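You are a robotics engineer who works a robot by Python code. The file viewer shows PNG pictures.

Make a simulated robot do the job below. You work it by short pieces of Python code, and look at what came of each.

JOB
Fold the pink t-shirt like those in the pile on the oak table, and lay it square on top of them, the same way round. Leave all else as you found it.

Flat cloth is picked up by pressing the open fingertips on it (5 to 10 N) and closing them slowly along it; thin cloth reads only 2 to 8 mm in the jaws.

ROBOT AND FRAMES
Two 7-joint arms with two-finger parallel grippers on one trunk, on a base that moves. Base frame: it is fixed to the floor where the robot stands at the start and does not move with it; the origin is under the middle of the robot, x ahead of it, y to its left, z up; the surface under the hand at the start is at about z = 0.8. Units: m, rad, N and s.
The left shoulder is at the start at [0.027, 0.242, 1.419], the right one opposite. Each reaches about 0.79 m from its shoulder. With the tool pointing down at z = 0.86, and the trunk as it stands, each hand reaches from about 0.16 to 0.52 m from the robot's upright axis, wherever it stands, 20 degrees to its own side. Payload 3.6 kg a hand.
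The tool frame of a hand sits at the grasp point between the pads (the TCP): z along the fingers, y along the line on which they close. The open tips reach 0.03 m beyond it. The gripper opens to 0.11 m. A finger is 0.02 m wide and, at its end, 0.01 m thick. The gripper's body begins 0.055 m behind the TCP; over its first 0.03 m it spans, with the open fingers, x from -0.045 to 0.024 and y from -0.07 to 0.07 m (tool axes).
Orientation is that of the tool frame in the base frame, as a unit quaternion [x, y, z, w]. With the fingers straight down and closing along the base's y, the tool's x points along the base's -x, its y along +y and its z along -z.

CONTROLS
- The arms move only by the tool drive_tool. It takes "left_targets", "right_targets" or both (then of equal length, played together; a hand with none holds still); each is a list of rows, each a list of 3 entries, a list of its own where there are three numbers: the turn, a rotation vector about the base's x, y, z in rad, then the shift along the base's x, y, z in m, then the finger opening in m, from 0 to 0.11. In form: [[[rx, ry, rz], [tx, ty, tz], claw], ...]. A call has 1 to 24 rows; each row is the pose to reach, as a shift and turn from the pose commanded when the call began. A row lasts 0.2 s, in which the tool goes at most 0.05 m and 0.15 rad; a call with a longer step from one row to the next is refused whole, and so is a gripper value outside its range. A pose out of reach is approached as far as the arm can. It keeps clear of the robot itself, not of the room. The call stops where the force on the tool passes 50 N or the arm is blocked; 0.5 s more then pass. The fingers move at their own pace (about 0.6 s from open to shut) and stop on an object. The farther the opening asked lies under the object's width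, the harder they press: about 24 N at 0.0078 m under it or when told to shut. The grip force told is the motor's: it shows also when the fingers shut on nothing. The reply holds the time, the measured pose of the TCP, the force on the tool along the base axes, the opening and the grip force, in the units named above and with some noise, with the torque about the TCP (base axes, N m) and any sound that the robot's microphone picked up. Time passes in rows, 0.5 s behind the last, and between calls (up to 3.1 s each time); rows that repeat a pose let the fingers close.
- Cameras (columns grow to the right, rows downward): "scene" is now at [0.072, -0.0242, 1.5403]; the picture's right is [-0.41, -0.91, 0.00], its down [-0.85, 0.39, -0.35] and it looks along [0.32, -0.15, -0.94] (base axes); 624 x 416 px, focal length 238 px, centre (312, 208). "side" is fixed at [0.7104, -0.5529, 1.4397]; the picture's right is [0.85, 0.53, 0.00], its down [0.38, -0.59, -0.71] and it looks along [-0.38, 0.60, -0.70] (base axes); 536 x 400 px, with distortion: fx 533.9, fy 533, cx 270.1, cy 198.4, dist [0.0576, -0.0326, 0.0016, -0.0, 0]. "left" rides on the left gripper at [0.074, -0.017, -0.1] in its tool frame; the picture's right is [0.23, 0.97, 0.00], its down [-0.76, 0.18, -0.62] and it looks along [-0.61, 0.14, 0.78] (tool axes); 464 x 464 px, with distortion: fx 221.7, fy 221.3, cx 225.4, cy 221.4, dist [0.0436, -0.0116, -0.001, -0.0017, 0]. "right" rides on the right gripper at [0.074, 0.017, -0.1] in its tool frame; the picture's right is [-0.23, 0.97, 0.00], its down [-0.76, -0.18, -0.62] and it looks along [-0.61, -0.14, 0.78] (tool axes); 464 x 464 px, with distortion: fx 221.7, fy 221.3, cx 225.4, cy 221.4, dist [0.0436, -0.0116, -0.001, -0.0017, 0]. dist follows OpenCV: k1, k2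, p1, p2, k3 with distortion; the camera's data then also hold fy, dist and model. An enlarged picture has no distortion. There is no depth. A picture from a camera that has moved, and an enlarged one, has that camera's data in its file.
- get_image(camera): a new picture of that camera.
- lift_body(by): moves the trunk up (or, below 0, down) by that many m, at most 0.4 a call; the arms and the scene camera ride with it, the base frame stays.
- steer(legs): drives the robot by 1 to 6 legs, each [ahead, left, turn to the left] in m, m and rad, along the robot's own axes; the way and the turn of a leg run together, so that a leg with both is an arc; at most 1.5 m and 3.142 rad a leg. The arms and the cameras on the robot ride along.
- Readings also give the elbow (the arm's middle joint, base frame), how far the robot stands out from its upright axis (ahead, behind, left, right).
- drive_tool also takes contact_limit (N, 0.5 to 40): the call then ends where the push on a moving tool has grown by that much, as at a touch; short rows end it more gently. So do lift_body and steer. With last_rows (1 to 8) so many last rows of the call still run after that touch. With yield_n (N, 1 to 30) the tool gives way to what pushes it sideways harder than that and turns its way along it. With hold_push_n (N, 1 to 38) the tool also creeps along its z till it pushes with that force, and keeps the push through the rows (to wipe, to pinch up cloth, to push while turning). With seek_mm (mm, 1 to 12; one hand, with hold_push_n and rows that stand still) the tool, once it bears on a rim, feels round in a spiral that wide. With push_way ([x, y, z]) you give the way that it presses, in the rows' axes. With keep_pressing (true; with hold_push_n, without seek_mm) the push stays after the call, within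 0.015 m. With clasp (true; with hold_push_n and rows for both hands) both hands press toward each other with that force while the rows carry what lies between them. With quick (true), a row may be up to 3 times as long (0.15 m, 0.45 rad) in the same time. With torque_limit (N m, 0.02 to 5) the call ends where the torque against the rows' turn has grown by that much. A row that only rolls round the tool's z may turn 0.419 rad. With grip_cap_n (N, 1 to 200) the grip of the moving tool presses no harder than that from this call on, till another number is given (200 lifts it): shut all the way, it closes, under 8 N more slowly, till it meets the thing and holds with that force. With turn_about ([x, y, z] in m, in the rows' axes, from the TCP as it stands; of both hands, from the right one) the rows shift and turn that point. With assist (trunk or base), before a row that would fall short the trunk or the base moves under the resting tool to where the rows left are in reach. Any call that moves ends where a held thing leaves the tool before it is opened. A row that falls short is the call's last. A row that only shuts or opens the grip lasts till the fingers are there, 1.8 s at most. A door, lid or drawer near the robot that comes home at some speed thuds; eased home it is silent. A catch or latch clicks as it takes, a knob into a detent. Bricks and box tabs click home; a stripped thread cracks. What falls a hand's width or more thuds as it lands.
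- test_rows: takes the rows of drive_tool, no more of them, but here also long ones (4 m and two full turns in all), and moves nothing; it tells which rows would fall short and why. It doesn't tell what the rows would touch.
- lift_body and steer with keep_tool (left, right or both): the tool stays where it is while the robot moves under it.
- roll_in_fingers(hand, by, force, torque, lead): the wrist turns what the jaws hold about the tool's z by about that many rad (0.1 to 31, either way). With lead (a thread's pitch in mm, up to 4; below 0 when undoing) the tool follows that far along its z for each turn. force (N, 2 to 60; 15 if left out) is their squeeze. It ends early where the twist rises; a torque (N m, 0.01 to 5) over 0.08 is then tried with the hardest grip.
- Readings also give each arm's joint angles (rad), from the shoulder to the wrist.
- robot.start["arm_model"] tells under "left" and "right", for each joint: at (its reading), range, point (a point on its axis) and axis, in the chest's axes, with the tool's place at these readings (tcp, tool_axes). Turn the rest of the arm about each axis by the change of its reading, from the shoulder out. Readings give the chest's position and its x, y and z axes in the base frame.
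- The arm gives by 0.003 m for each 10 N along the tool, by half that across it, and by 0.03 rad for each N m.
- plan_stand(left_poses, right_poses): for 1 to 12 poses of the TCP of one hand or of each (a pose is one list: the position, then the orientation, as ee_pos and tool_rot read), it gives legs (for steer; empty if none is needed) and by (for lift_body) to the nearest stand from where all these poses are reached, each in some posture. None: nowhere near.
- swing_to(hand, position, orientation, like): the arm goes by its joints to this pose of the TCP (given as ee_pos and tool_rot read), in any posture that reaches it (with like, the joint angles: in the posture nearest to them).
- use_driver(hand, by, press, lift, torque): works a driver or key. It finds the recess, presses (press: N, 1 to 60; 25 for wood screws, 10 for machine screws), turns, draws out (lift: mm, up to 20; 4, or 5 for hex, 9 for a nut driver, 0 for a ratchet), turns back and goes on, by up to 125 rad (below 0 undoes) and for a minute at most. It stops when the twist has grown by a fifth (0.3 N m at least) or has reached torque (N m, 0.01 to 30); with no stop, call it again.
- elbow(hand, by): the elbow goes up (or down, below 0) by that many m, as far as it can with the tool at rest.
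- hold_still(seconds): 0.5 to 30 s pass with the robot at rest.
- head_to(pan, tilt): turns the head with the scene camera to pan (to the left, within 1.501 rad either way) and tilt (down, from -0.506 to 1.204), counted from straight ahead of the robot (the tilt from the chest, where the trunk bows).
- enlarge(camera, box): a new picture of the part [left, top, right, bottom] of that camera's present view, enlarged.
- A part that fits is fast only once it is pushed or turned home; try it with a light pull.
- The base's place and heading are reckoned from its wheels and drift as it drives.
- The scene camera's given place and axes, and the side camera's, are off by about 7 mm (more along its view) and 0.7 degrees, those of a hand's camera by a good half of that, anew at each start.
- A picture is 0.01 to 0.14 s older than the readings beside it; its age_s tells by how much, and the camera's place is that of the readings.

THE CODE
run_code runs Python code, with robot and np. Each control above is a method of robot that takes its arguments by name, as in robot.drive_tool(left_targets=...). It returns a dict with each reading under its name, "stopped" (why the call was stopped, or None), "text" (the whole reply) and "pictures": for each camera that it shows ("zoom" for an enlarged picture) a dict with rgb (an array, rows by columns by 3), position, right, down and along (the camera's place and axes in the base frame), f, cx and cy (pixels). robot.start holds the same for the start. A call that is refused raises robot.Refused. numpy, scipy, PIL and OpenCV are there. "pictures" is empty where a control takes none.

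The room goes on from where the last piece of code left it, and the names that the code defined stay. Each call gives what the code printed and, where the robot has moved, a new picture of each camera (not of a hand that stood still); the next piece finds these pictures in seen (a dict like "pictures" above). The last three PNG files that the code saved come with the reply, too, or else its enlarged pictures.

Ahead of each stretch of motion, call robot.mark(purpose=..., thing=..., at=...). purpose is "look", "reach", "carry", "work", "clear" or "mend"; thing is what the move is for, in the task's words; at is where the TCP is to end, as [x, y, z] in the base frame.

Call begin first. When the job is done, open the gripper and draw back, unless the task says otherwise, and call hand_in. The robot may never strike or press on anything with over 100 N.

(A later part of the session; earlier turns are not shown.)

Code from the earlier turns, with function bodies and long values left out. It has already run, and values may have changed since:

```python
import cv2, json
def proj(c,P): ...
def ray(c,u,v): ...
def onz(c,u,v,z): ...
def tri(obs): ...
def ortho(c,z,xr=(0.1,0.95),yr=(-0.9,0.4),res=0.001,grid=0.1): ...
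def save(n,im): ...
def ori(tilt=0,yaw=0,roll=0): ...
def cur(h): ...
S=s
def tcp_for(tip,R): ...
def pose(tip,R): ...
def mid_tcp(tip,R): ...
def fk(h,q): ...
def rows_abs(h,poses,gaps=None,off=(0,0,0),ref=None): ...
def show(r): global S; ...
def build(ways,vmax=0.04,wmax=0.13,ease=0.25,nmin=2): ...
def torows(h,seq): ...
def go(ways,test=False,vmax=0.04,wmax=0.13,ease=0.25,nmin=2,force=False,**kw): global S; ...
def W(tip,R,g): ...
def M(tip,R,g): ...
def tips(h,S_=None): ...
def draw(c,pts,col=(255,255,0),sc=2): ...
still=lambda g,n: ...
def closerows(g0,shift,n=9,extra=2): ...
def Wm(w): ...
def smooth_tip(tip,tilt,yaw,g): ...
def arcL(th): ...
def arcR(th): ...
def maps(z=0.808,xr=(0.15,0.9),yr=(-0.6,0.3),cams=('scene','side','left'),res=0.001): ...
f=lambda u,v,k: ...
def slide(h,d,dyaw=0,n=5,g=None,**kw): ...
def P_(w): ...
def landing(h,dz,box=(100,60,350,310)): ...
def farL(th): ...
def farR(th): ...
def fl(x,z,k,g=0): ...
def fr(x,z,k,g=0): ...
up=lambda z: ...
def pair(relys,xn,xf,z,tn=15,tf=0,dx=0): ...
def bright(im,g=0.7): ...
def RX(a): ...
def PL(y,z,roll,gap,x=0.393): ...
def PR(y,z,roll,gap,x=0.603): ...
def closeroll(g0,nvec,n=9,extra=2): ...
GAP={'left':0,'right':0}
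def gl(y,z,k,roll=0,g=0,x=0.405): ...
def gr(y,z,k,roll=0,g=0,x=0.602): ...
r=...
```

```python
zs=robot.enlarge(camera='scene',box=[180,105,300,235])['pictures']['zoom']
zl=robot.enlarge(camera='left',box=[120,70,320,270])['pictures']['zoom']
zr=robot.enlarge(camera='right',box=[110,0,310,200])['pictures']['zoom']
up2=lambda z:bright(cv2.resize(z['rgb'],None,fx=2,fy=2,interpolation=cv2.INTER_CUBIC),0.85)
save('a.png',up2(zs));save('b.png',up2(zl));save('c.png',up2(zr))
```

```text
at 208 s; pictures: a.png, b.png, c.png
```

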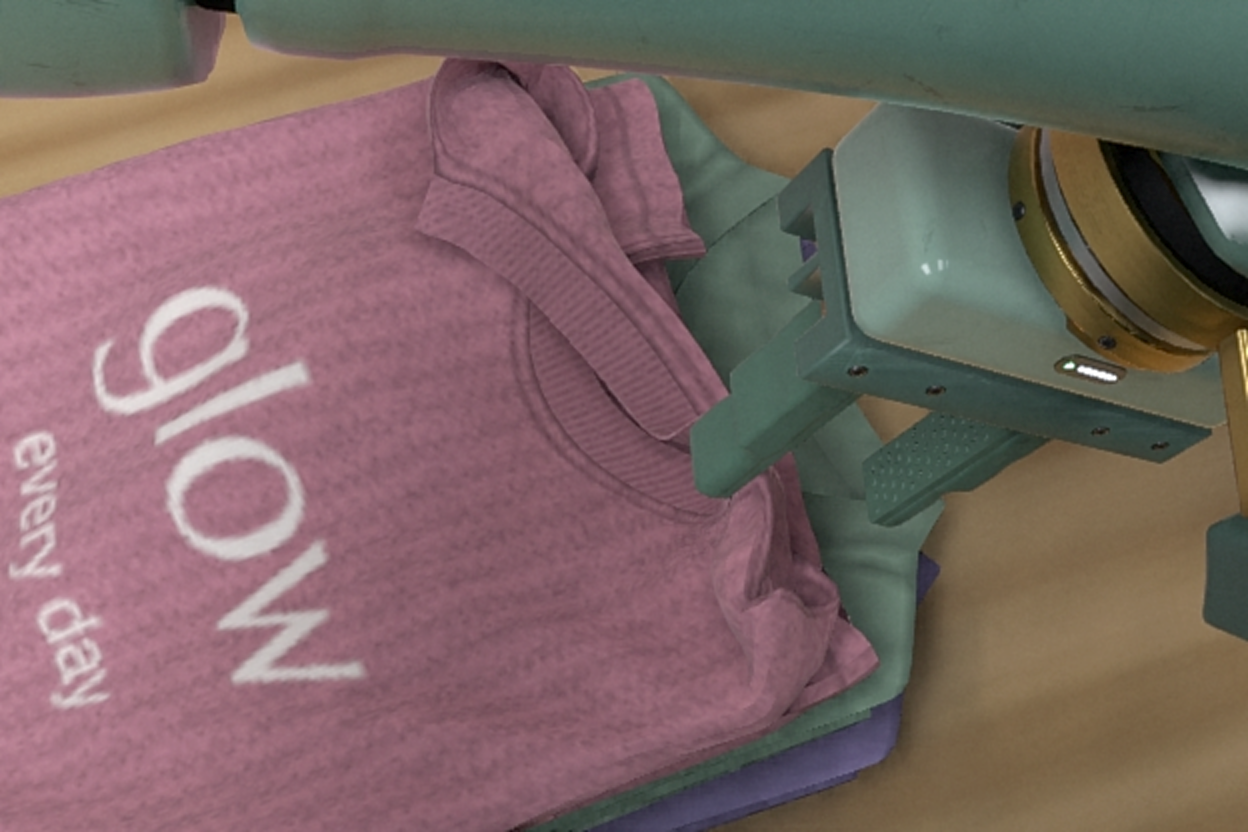

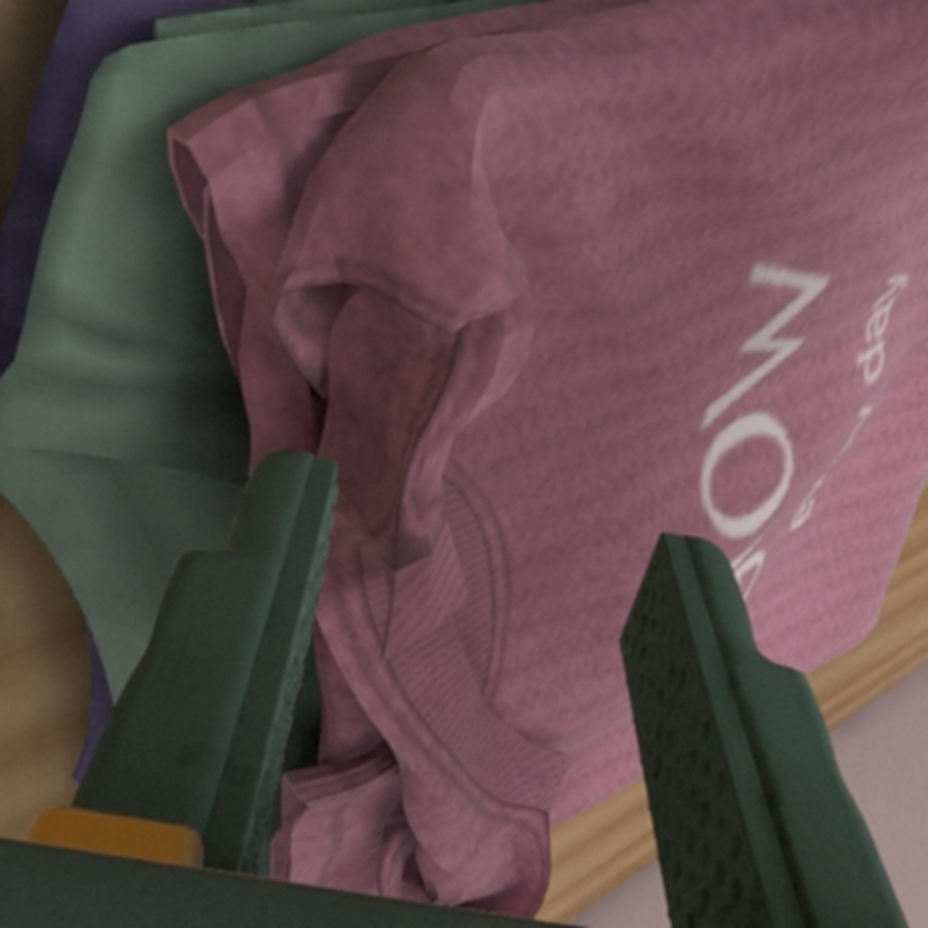

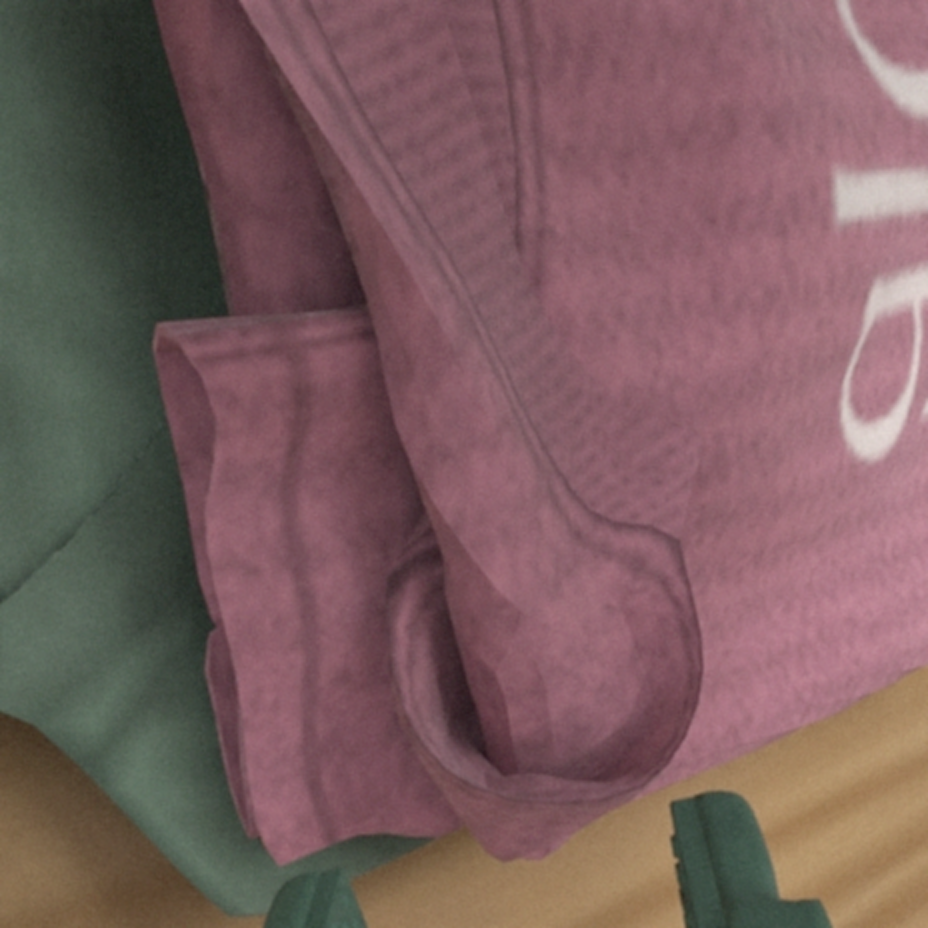

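```python
def T(n,**o):
    c={'s':zs,'l':zl,'r':zr}; p,e=tri([(c[k],*f(*uv,2)) for k,uv in o.items()]); print(n,p.round(4),e); return p
T('far neck',s=(435,175),l=(550,812),r=(682,542))
T('far tip',s=(417,228),l=(567,757),r=(695,458))
T('far rim',s=(430,110),r=(702,655))
T('far rim2',s=(447,62),r=(650,788))
T('far flap rim',s=(597,150),r=(390,620))
T('hem flap corner',s=(706,248),l=(285,775),r=(155,330))
T('hem far corner',s=(645,80),r=(280,862))
T('near corner',s=(755,605),l=(460,330))
T('near corner b',s=(782,588),l=(400,297))
T('near flap rim',s=(835,603),l=(282,295))
T('near seam',s=(772,520),l=(412,470))
T('near hem corner',s=(878,662),l=(168,130))
T('green corner',s=(908,690),l=(100,65))
T('w',s=(362,668),l=(755,268))
T('g',s=(305,372),r=(835,195))
T('front neck',s=(700,518),l=(450,465))
```

```text
far neck [ 0.5723 -0.7501  0.8844] [0.0025, 0.0013, 0.0013]
far tip [ 0.5612 -0.7376  0.8764] [0.0026, 0.0014, 0.0014]
far rim [ 0.5896 -0.756   0.8933] [0.002, 0.002]
far rim2 [ 0.6141 -0.7654  0.8875] [0.0028, 0.0028]
far flap rim [ 0.5772 -0.8017  0.8627] [0.0, 0.0]
hem flap corner [ 0.5315 -0.8245  0.8509] [0.0005, 0.0009, 0.001]
hem far corner [ 0.622  -0.8259  0.8415] [0.0016, 0.0016]
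near corner [ 0.3846 -0.7996  0.884 ] [0.0039, 0.0039]
near corner b [ 0.3848 -0.8072  0.8778] [0.0007, 0.0007]
near flap rim [ 0.3828 -0.8212  0.8654] [0.0024, 0.0024]
near seam [ 0.404  -0.8134  0.8907] [0.0025, 0.0025]
near hem corner [ 0.3666 -0.8263  0.8432] [0.001, 0.001]
green corner [ 0.3582 -0.832   0.8349] [0.0021, 0.0021]
w [ 0.424  -0.6767  0.854 ] [0.0012, 0.0012]
g [ 0.5255 -0.6877  0.868 ] [0.0012, 0.0012]
front neck [ 0.4213 -0.7927  0.8759] [0.0025, 0.0025]
at 208 s; pictures: none, as the robot has not moved
```

```python
RL=ori(12,-15); RR=ori(0,-20)
robot.mark(purpose='mend',thing='pink t-shirt: lay the shoulders and collar flat',at=[0.595,-0.757,0.91])
r=go({'left':[M([0.402,-0.818,0.925],RX(18)*ori(12,-12),0.034),M([0.402,-0.811,0.903],RL,0.03)],
      'right':[M([0.596,-0.78,0.928],RX(18)*ori(0,-8),0.034),M([0.594,-0.757,0.905],RR,0.028)]},vmax=0.025,wmax=0.12)
if r:
    zl,il=landing('left',0.024); zr,ir=landing('right',0.025); save('a.png',bright(np.hstack([il,ir])))
    zs=robot.enlarge(camera='scene',box=[180,85,310,235])['pictures']['zoom']; save('b.png',up2(zs))
```

```text
8 rows: every row is in reach
stopped: None  t 210.0
left [ 0.396  -0.8083  0.9315] F [0.0, 0.4, 0.1] gap 0.0296 grip 0.1 q [1.356, 0.199, -1.485, 2.11, 1.819, -2.185, 2.304] elb [0.4069, -0.516, 1.072]
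right [ 0.5936 -0.7568  0.9353] F [0.1, -0.1, 0.0] gap 0.0292 grip 0.0 q [1.417, -0.04, -1.234, 1.061, 1.859, -2.115, 2.119] elb [0.426, -0.992, 1.0981]
left joints allow a turn about the tool's z of: [5.585, -0.698] | right joints allow a turn about the tool's z of: [0.873, -5.061] | trunk travel left (down, up): [-0.297, 0.467] | robot x, y, heading: [0.0477, -0.8035, 0.023] | stands out: [0.6, 0.32, 0.34, 0.3] | chest position: [0.1025, -0.7985, 1.1839]
at 210 s; pictures: scene, right, left, side, a.png, b.png
```

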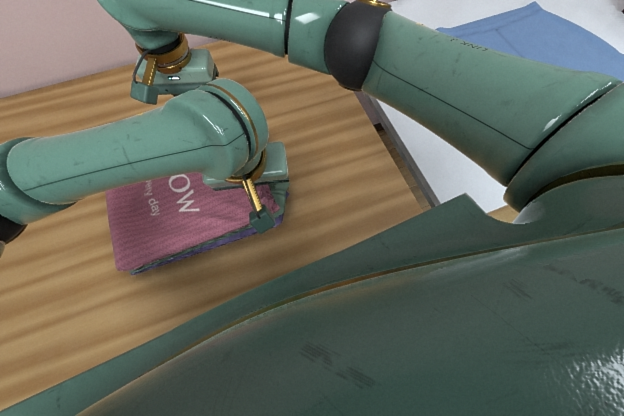

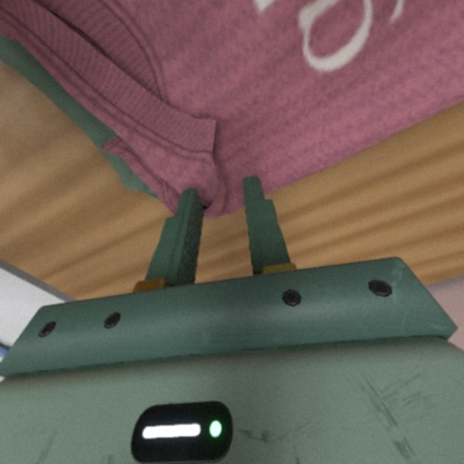

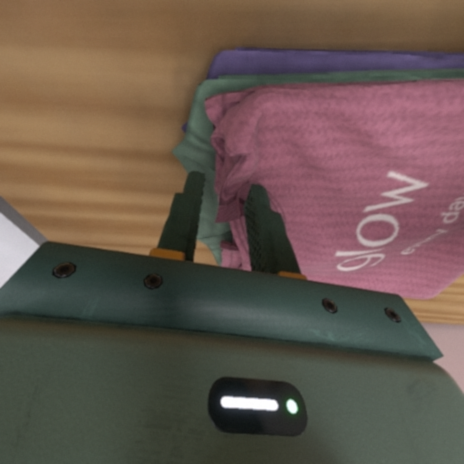

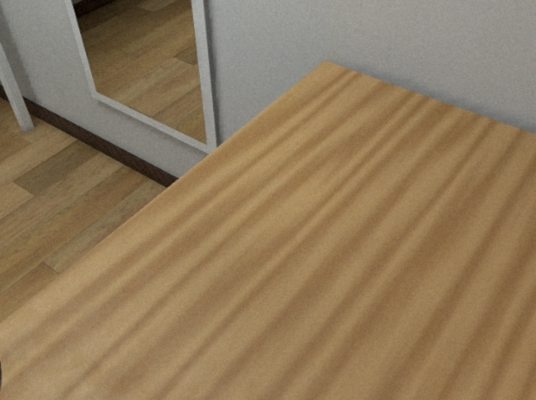

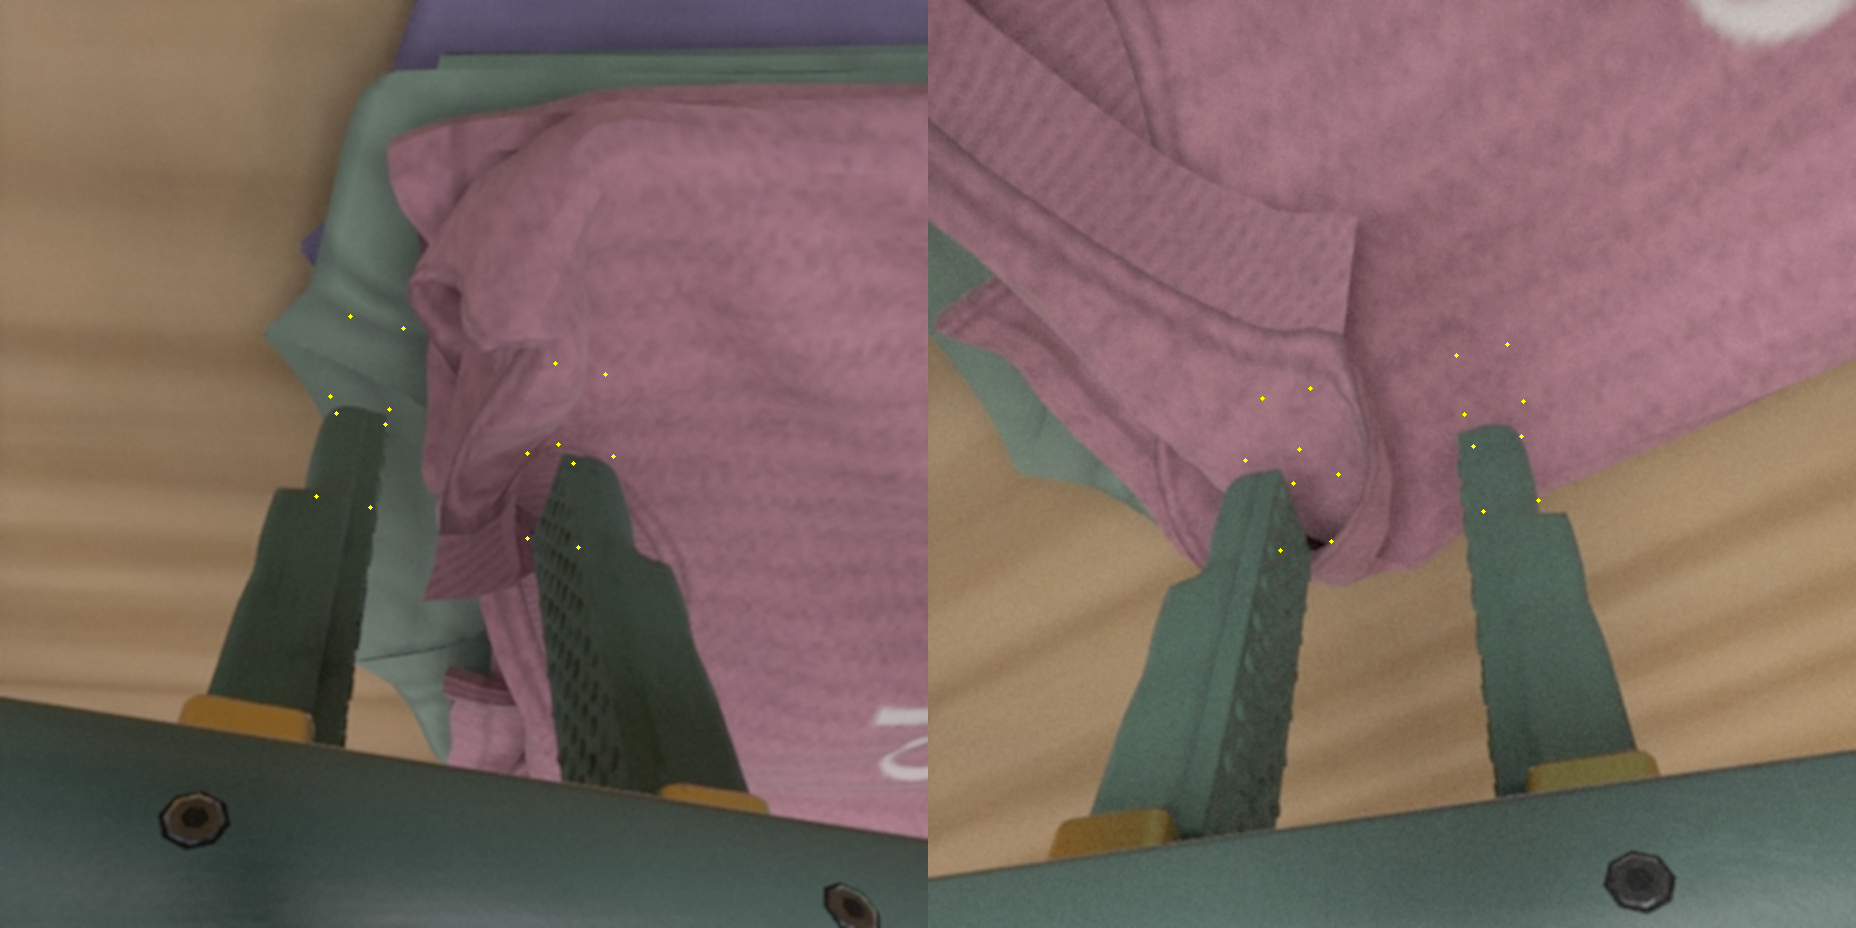

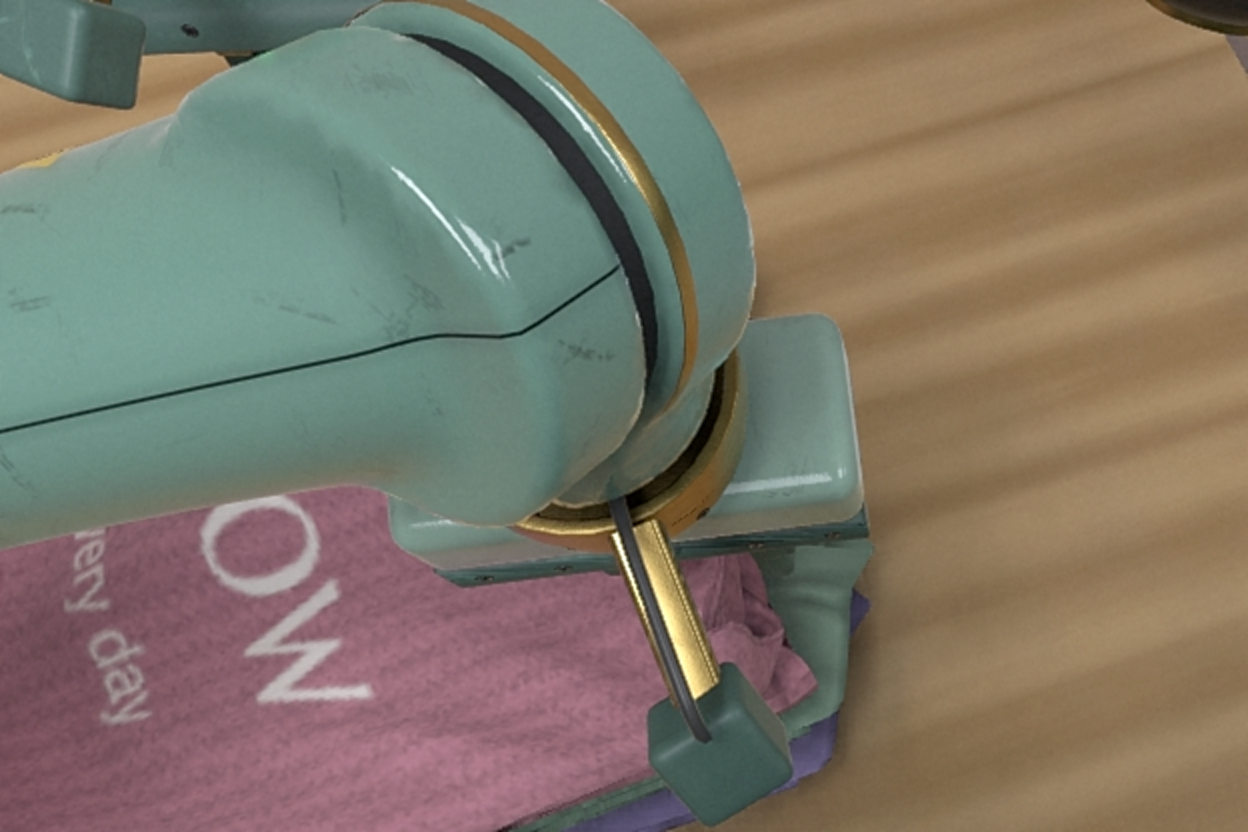

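```python
import inspect
print(GAP)
print(tips('left'), tips('right'))
l=robot.get_image(camera='left'); r=robot.get_image(camera='right'); s=robot.get_image(camera='scene')
save('a.png', l['pictures']['left']['rgb']); save('b.png', r['pictures']['right']['rgb']); save('c.png', s['pictures']['scene']['rgb'])
```

```text
{'left': 0.03, 'right': 0.028}
[array([ 0.38872371, -0.82173864,  0.90010735]), array([ 0.38611023, -0.83139105,  0.90013066]), array([ 0.40499159, -0.83649326,  0.90430936]), array([ 0.40760507, -0.82684085,  0.90428604]), array([ 0.39645961, -0.79316748,  0.90003835]), array([ 0.39907309, -0.78351506,  0.90001504]), array([ 0.41795445, -0.78861727,  0.90419373]), array([ 0.41534097, -0.79826969,  0.90421705])] [array([ 0.57923381, -0.76705952,  0.90527476]), array([ 0.57582624, -0.77646101,  0.90525506]), array([ 0.59462926, -0.78327615,  0.90524815]), array([ 0.59803684, -0.77387466,  0.90526784]), array([ 0.58918392, -0.73960716,  0.90533228]), array([ 0.59259149, -0.73020567,  0.90535197]), array([ 0.61139452, -0.73702081,  0.90534506]), array([ 0.60798695, -0.7464223 ,  0.90532536])]
at 210 s; pictures: a.png, b.png, c.png
```

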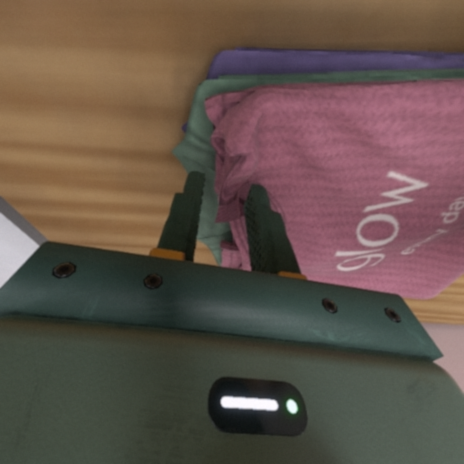

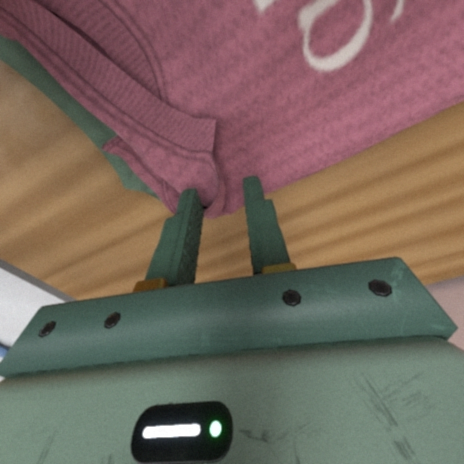

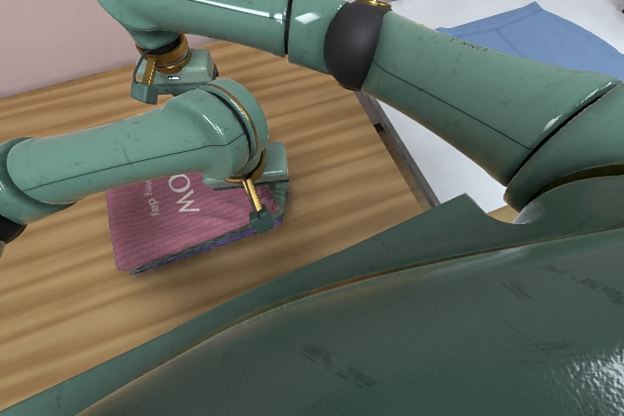

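```python
zl,il=landing('left',0.025); zr,ir=landing('right',0.026)
save('a.png',il); save('b.png',ir)
print(S['text'])
```

```text
time: 210.0
left_ee_pos: [0.396, -0.8083, 0.9315]
left_tool_rot: [0.131, 0.986, -0.015, 0.104]
left_force: [0.0, 0.4, 0.1]
left_ft_torque: [-0.06, -0.02, -0.02]
left_finger_gap: 0.0296
left_grasp_force: 0.1
left_joint angles: [1.356, 0.199, -1.485, 2.11, 1.819, -2.185, 2.304]
left_elbow: [0.4069, -0.516, 1.072]
right_ee_pos: [0.5936, -0.7568, 0.9353]
right_tool_rot: [0.173, 0.985, 0.001, 0.0]
right_force: [0.1, -0.1, 0.0]
right_ft_torque: [0.01, 0.01, 0.01]
right_finger_gap: 0.0292
right_grasp_force: 0.0
right_joint angles: [1.417, -0.04, -1.234, 1.061, 1.859, -2.115, 2.119]
right_elbow: [0.426, -0.992, 1.0981]
left joints allow a turn about the tool's z of: [5.585, -0.698]
right joints allow a turn about the tool's z of: [0.873, -5.061]
trunk travel left (down, up): [-0.297, 0.467]
robot x, y, heading: [0.0477, -0.8035, 0.023]
stands out: [0.6, 0.32, 0.34, 0.3]
chest position: [0.1025, -0.7985, 1.1839]
chest axes: [[0.9883, 0.0249, -0.1503], [-0.0252, 0.9997, 0.0001], [0.1503, 0.0037, 0.9886]]
head pan, tilt: [-0.428, 1.211]
at 210 s; pictures: a.png, b.png
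```

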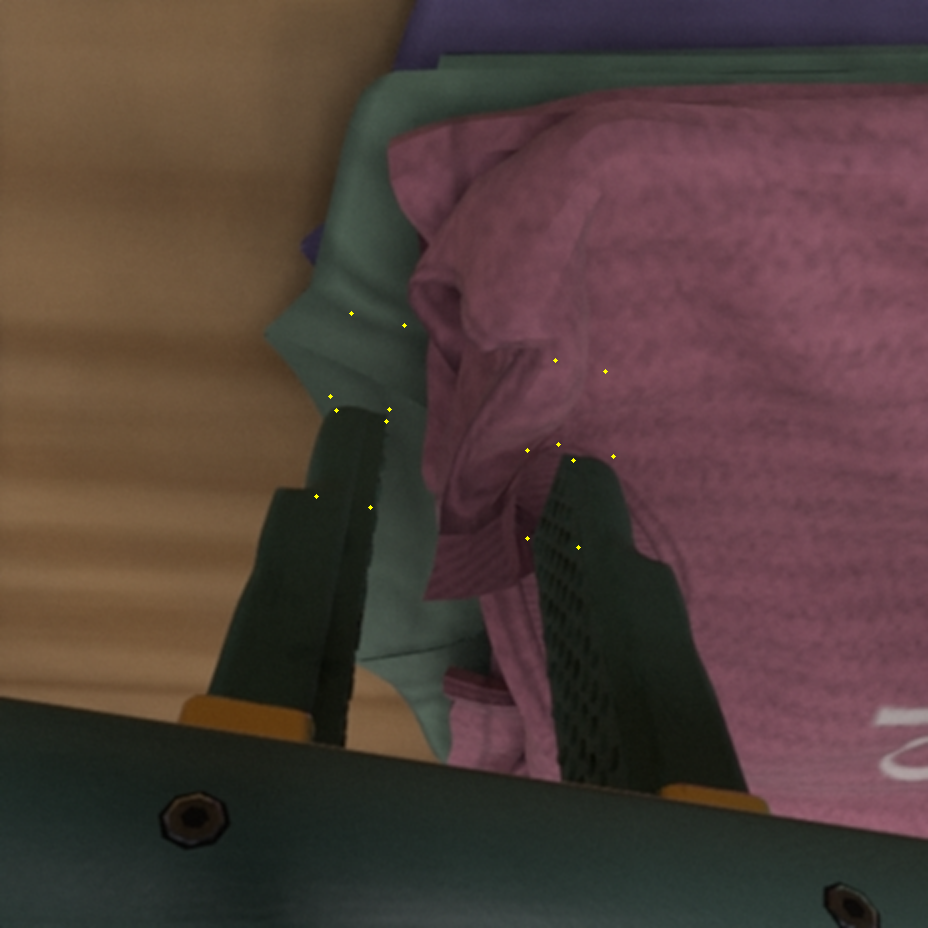

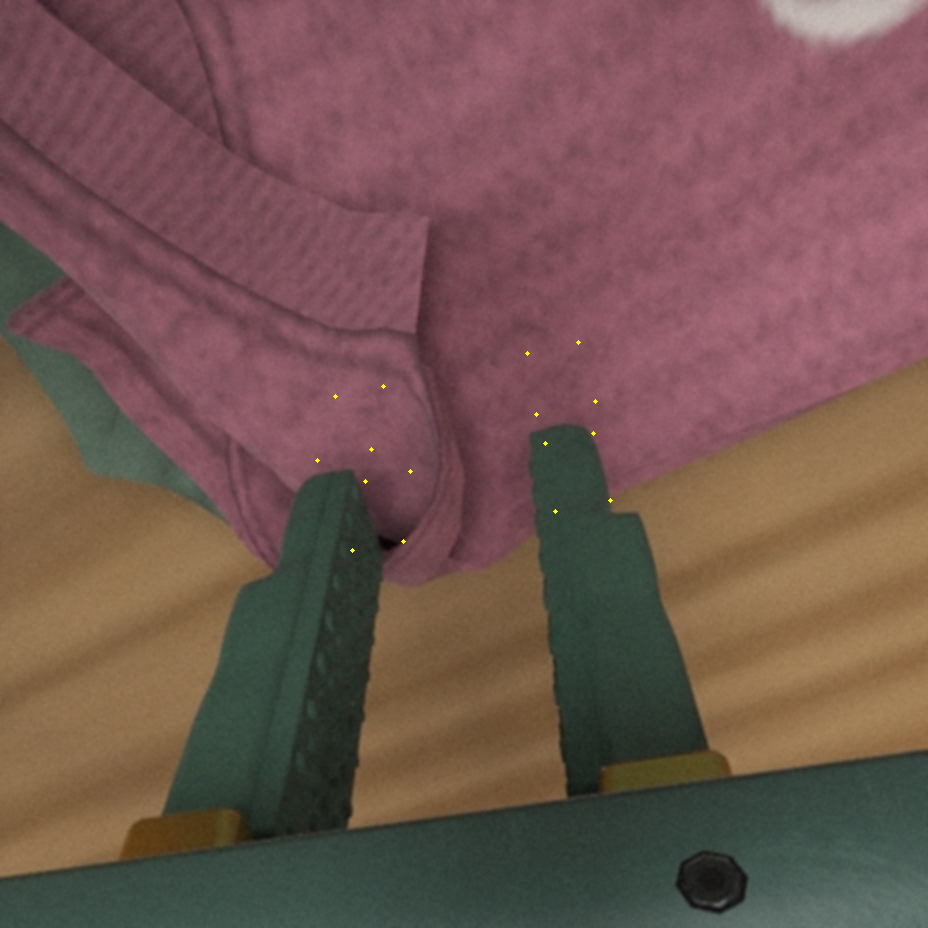

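```python
RL=ori(12,-15); RR=ori(0,-20)
robot.mark(purpose='mend',thing='pink t-shirt (curled shoulders)',at=[0.398,-0.809,0.907])
r=go({'left':[M((0.402,-0.810,0.878),RL,0.028)],'right':[M((0.593,-0.759,0.879),RR,0.026)]},vmax=0.012)
zl,il=landing('left',0.0); zr,ir=landing('right',0.0)
save('a.png',il); save('b.png',ir)
```

```text
3 rows: every row is in reach
stopped: None  t 211.1
left [ 0.3967 -0.8088  0.9071] F [0.2, 0.2, 0.0] gap 0.0296 grip 0.0 q [1.278, 0.201, -1.492, 2.084, 1.738, -2.19, 2.276] elb [0.3971, -0.5159, 1.0481]
right [ 0.5934 -0.7587  0.9089] F [-0.1, -0.3, 0.0] gap 0.0263 grip 0.0 q [1.374, -0.04, -1.241, 1.045, 1.792, -2.061, 2.072] elb [0.422, -0.992, 1.0829]
left joints allow a turn about the tool's z of: [5.411, -0.698] | right joints allow a turn about the tool's z of: [0.873, -5.061] | trunk travel left (down, up): [-0.297, 0.467] | robot x, y, heading: [0.0477, -0.8035, 0.023] | stands out: [0.6, 0.32, 0.34, 0.3] | chest position: [0.1028, -0.7982, 1.1832]
at 211 s; pictures: scene, right, left, side, a.png, b.png
```

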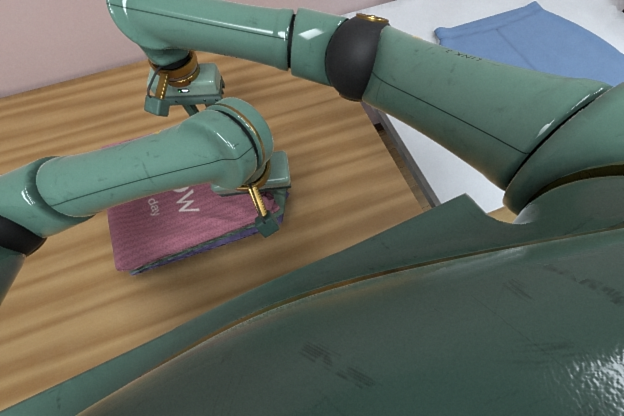

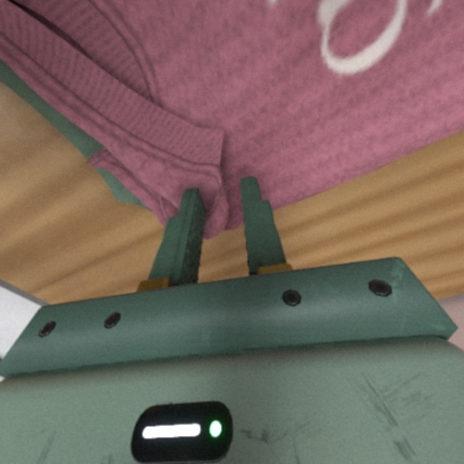

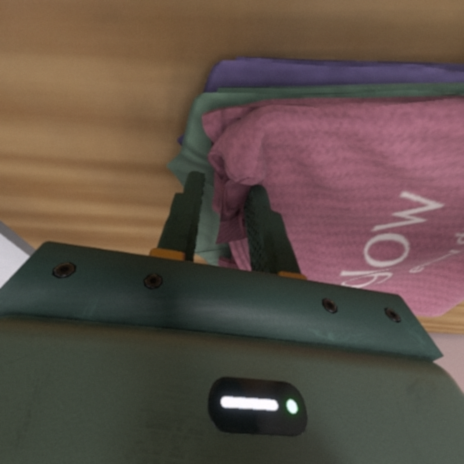

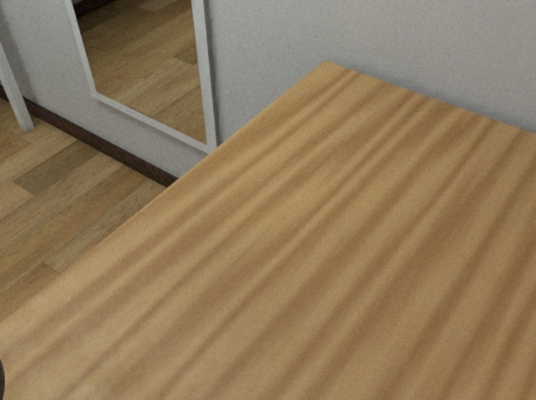

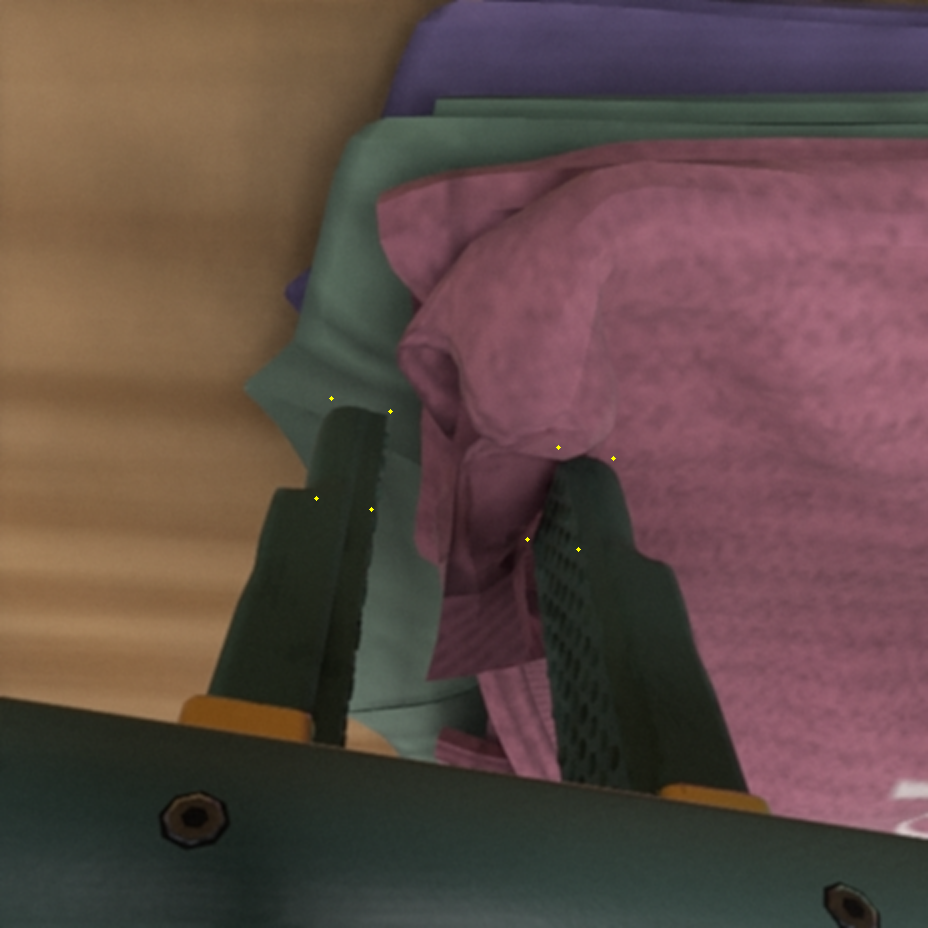

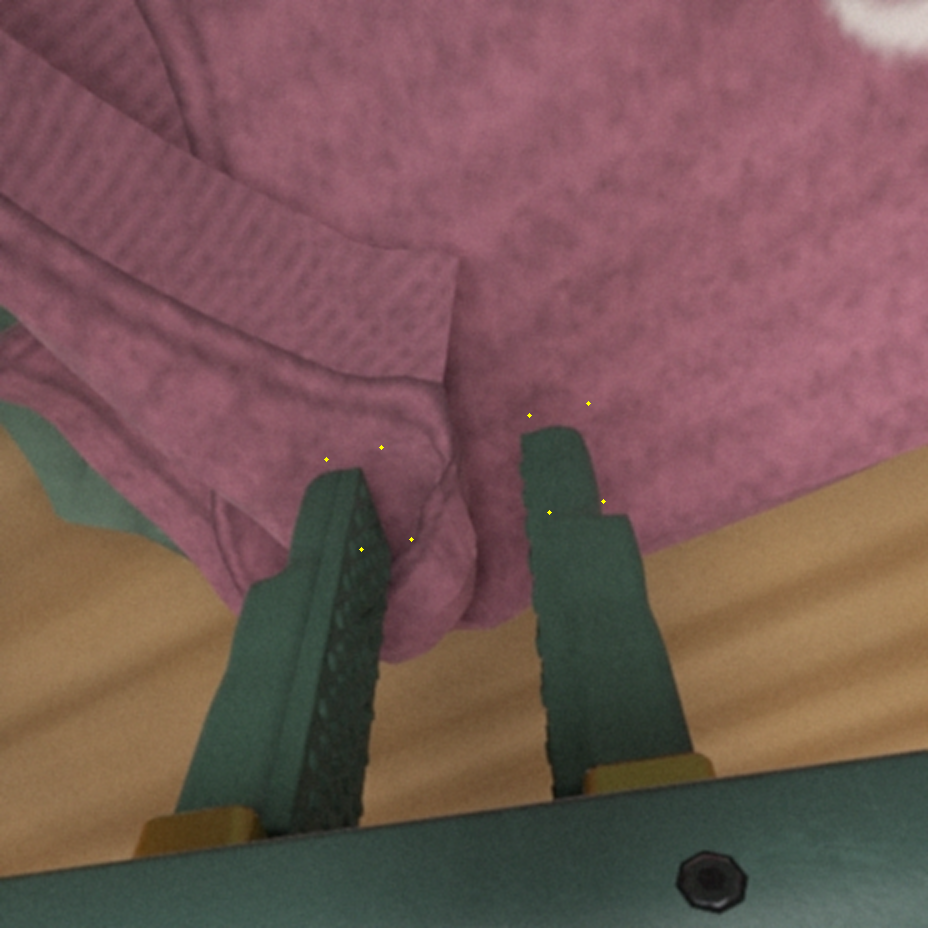

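```python
rl=[[[0,0,0],[0,0,-0.002*min(1,(i+1)/4)],float(g)] for i,g in enumerate([0.022,0.016,0.010,0.004,0,0])]
rr=[[[0,0,0],[0,0,-0.003*min(1,(i+1)/4)],float(g)] for i,g in enumerate([0.021,0.016,0.010,0.004,0,0])]
r=robot.drive_tool(left_targets=rl,right_targets=rr); show(r); GAP['left']=0;GAP['right']=0
zl,il=landing('left',0.0); zr,ir=landing('right',0.0)
save('a.png',zl['rgb']); save('b.png',zr['rgb'])
```

```text
stopped: None  t 218.7
left [ 0.3962 -0.8089  0.9056] F [0.5, 1.0, 0.2] gap 0.0022 grip 24.2 q [1.274, 0.199, -1.496, 2.082, 1.733, -2.189, 2.274] elb [0.3971, -0.5159, 1.0481]
right [ 0.593  -0.7589  0.9058] F [-0.3, -0.4, 0.3] gap 0.003 grip 24.3 q [1.367, -0.04, -1.244, 1.049, 1.78, -2.054, 2.072] elb [0.422, -0.9918, 1.0808]
left joints allow a turn about the tool's z of: [5.411, -0.698] | right joints allow a turn about the tool's z of: [0.873, -5.061] | trunk travel left (down, up): [-0.297, 0.467] | robot x, y, heading: [0.0477, -0.8035, 0.023] | stands out: [0.6, 0.32, 0.34, 0.3] | chest position: [0.1027, -0.7982, 1.1831]
at 219 s; pictures: scene, right, left, side, a.png, b.png
```

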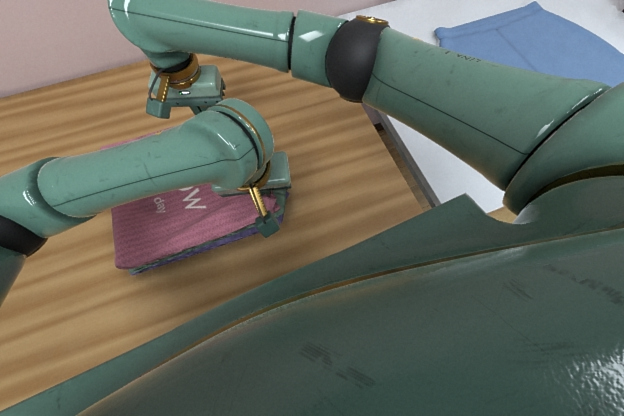

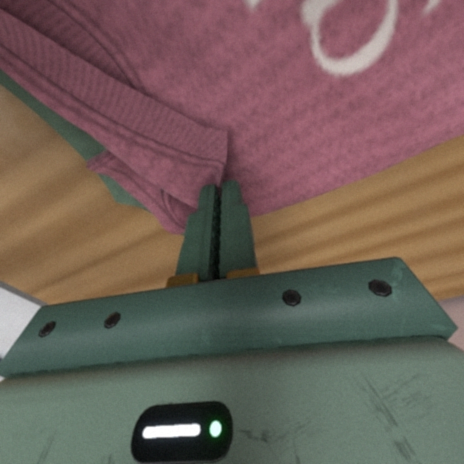

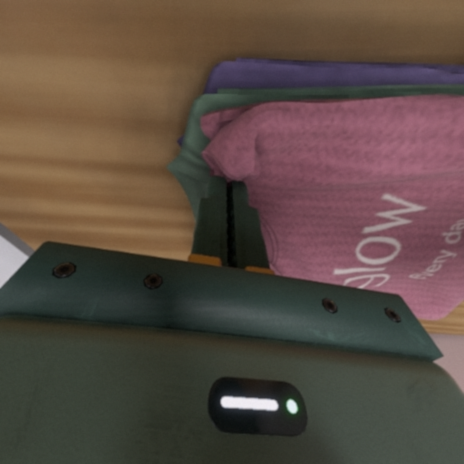

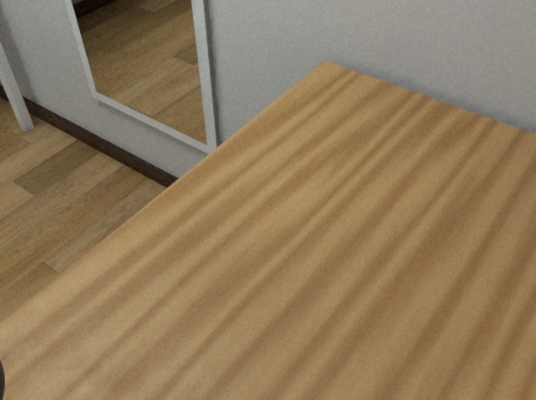

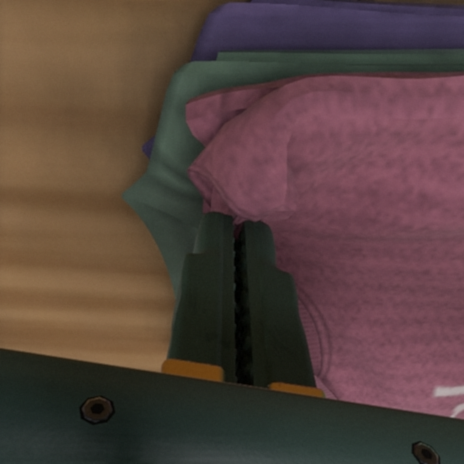

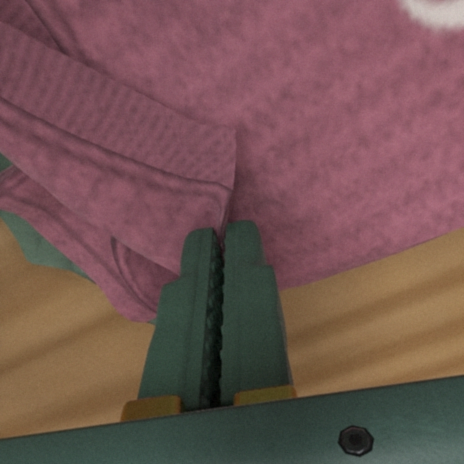

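```python
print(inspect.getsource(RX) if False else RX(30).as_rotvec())
zs0=robot.enlarge(camera='scene',box=[90,110,310,290])['pictures']['zoom']
robot.mark(purpose='mend',thing='pink t-shirt (curled shoulders)',at=[0.39,-0.843,0.897])
wl=[M((0.400,-0.814,0.878),RX(8)*ori(12,-15),0),M((0.393,-0.828,0.869),RX(25)*ori(12,-14),0)]
wr=[M((0.599,-0.790,0.890),RX(10)*ori(0,-5),0),M((0.608,-0.826,0.874),RX(25)*ori(0,10),0)]
r=go({'left':wl,'right':wr},vmax=0.016,wmax=0.10)
if r:
    zl,il=landing('left',0.0); zr,ir=landing('right',0.0)
    zs1=robot.enlarge(camera='scene',box=[90,110,310,290])['pictures']['zoom']
    save('a.png',zl['rgb']); save('b.png',zr['rgb']); save('c.png',np.hstack([zs0['rgb'],zs1['rgb']]))
```

```text
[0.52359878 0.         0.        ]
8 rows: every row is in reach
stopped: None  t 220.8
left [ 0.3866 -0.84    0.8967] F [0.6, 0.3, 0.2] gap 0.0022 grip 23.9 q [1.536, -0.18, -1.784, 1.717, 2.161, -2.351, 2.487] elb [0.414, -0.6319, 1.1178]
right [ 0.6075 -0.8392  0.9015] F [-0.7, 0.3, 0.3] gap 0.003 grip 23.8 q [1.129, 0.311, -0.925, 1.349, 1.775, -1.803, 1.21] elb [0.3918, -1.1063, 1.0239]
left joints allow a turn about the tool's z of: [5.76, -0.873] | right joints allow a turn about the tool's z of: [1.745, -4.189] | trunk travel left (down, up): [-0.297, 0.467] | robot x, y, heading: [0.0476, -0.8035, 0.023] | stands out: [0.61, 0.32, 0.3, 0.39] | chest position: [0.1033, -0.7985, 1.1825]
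at 221 s; pictures: scene, right, left, side, a.png, b.png, c.png
```

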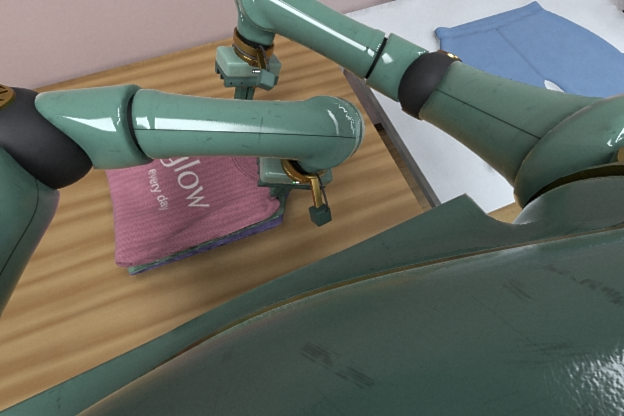

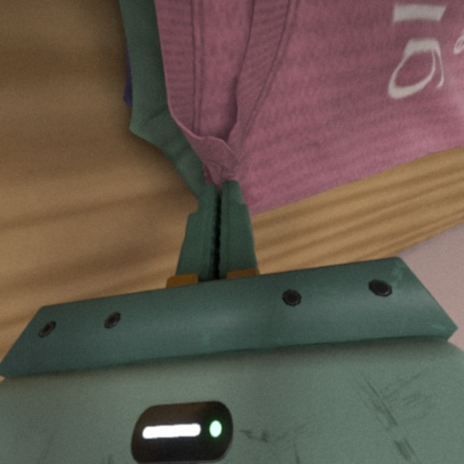

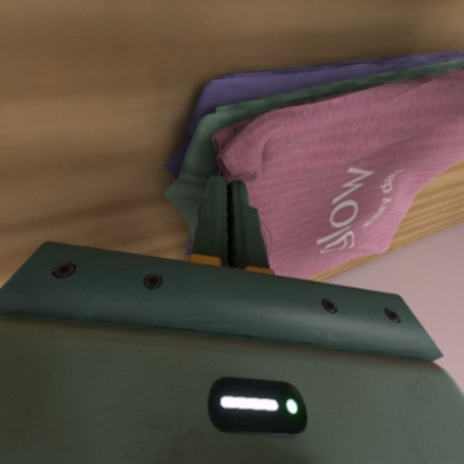

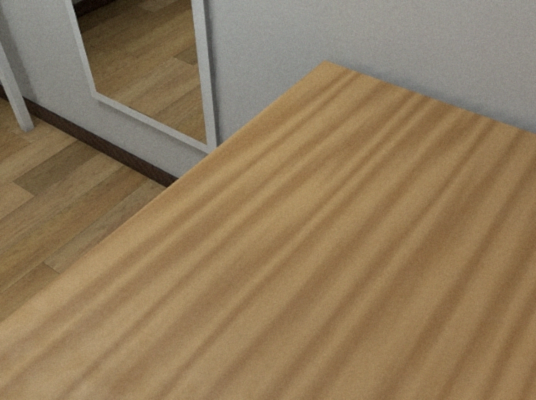

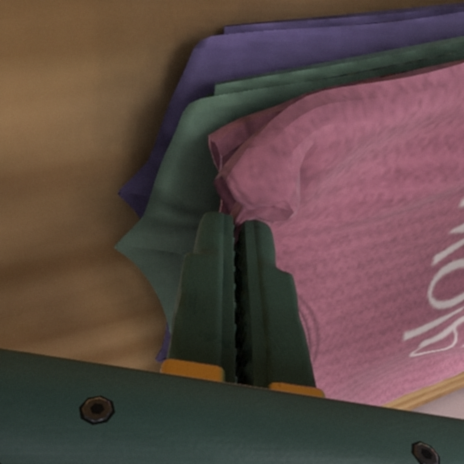

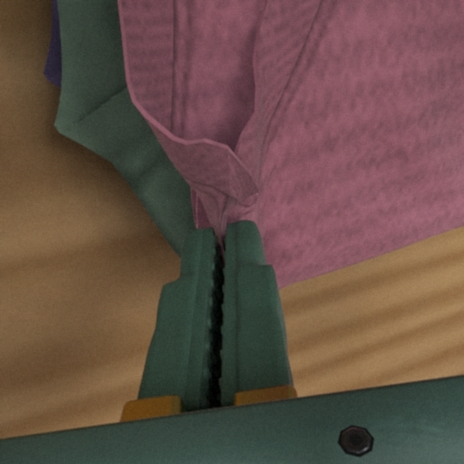

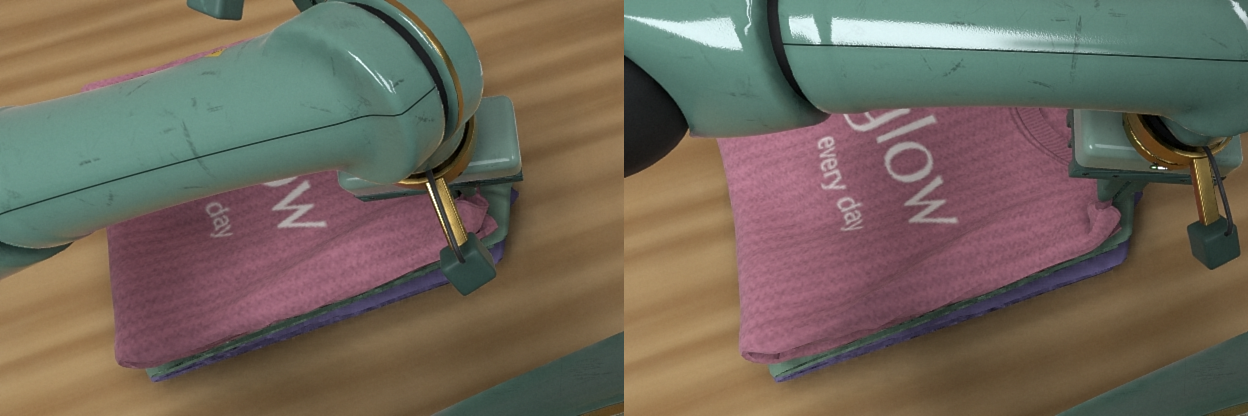

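```python
wl=[M((0.389,-0.844,0.854),RX(42)*ori(12,-14),0)]
wr=[M((0.613,-0.846,0.856),RX(42)*ori(0,12),0)]
r=go({'left':wl,'right':wr},vmax=0.012,wmax=0.08)
if r:
    zl,il=landing('left',0.0); zr,ir=landing('right',0.0)
    zs2=robot.enlarge(camera='scene',box=[90,110,310,290])['pictures']['zoom']
    save('a.png',zl['rgb']); save('b.png',zr['rgb']); save('c.png',np.hstack([zs1['rgb'],zs2['rgb']]))
```

```text
4 rows: every row is in reach
stopped: None  t 222.1
left [ 0.3829 -0.8619  0.8764] F [1.0, 0.3, 0.5] gap 0.0022 grip 23.5 q [1.421, -0.412, -1.861, 1.347, 2.553, -2.854, 2.758] elb [0.38, -0.7, 1.09]
right [ 0.6134 -0.8654  0.8785] F [-1.6, 0.6, 0.5] gap 0.003 grip 24.1 q [0.941, 0.363, -0.707, 1.309, 1.833, -1.635, 0.831] elb [0.3579, -1.1269, 0.9852]
left joints allow a turn about the tool's z of: [5.76, -0.175] | right joints allow a turn about the tool's z of: [2.269, -3.84] | trunk travel left (down, up): [-0.297, 0.467] | robot x, y, heading: [0.0477, -0.8035, 0.023] | stands out: [0.62, 0.32, 0.31, 0.41] | chest position: [0.1032, -0.7987, 1.1826]
at 222 s; pictures: scene, right, left, side, a.png, b.png, c.png
```

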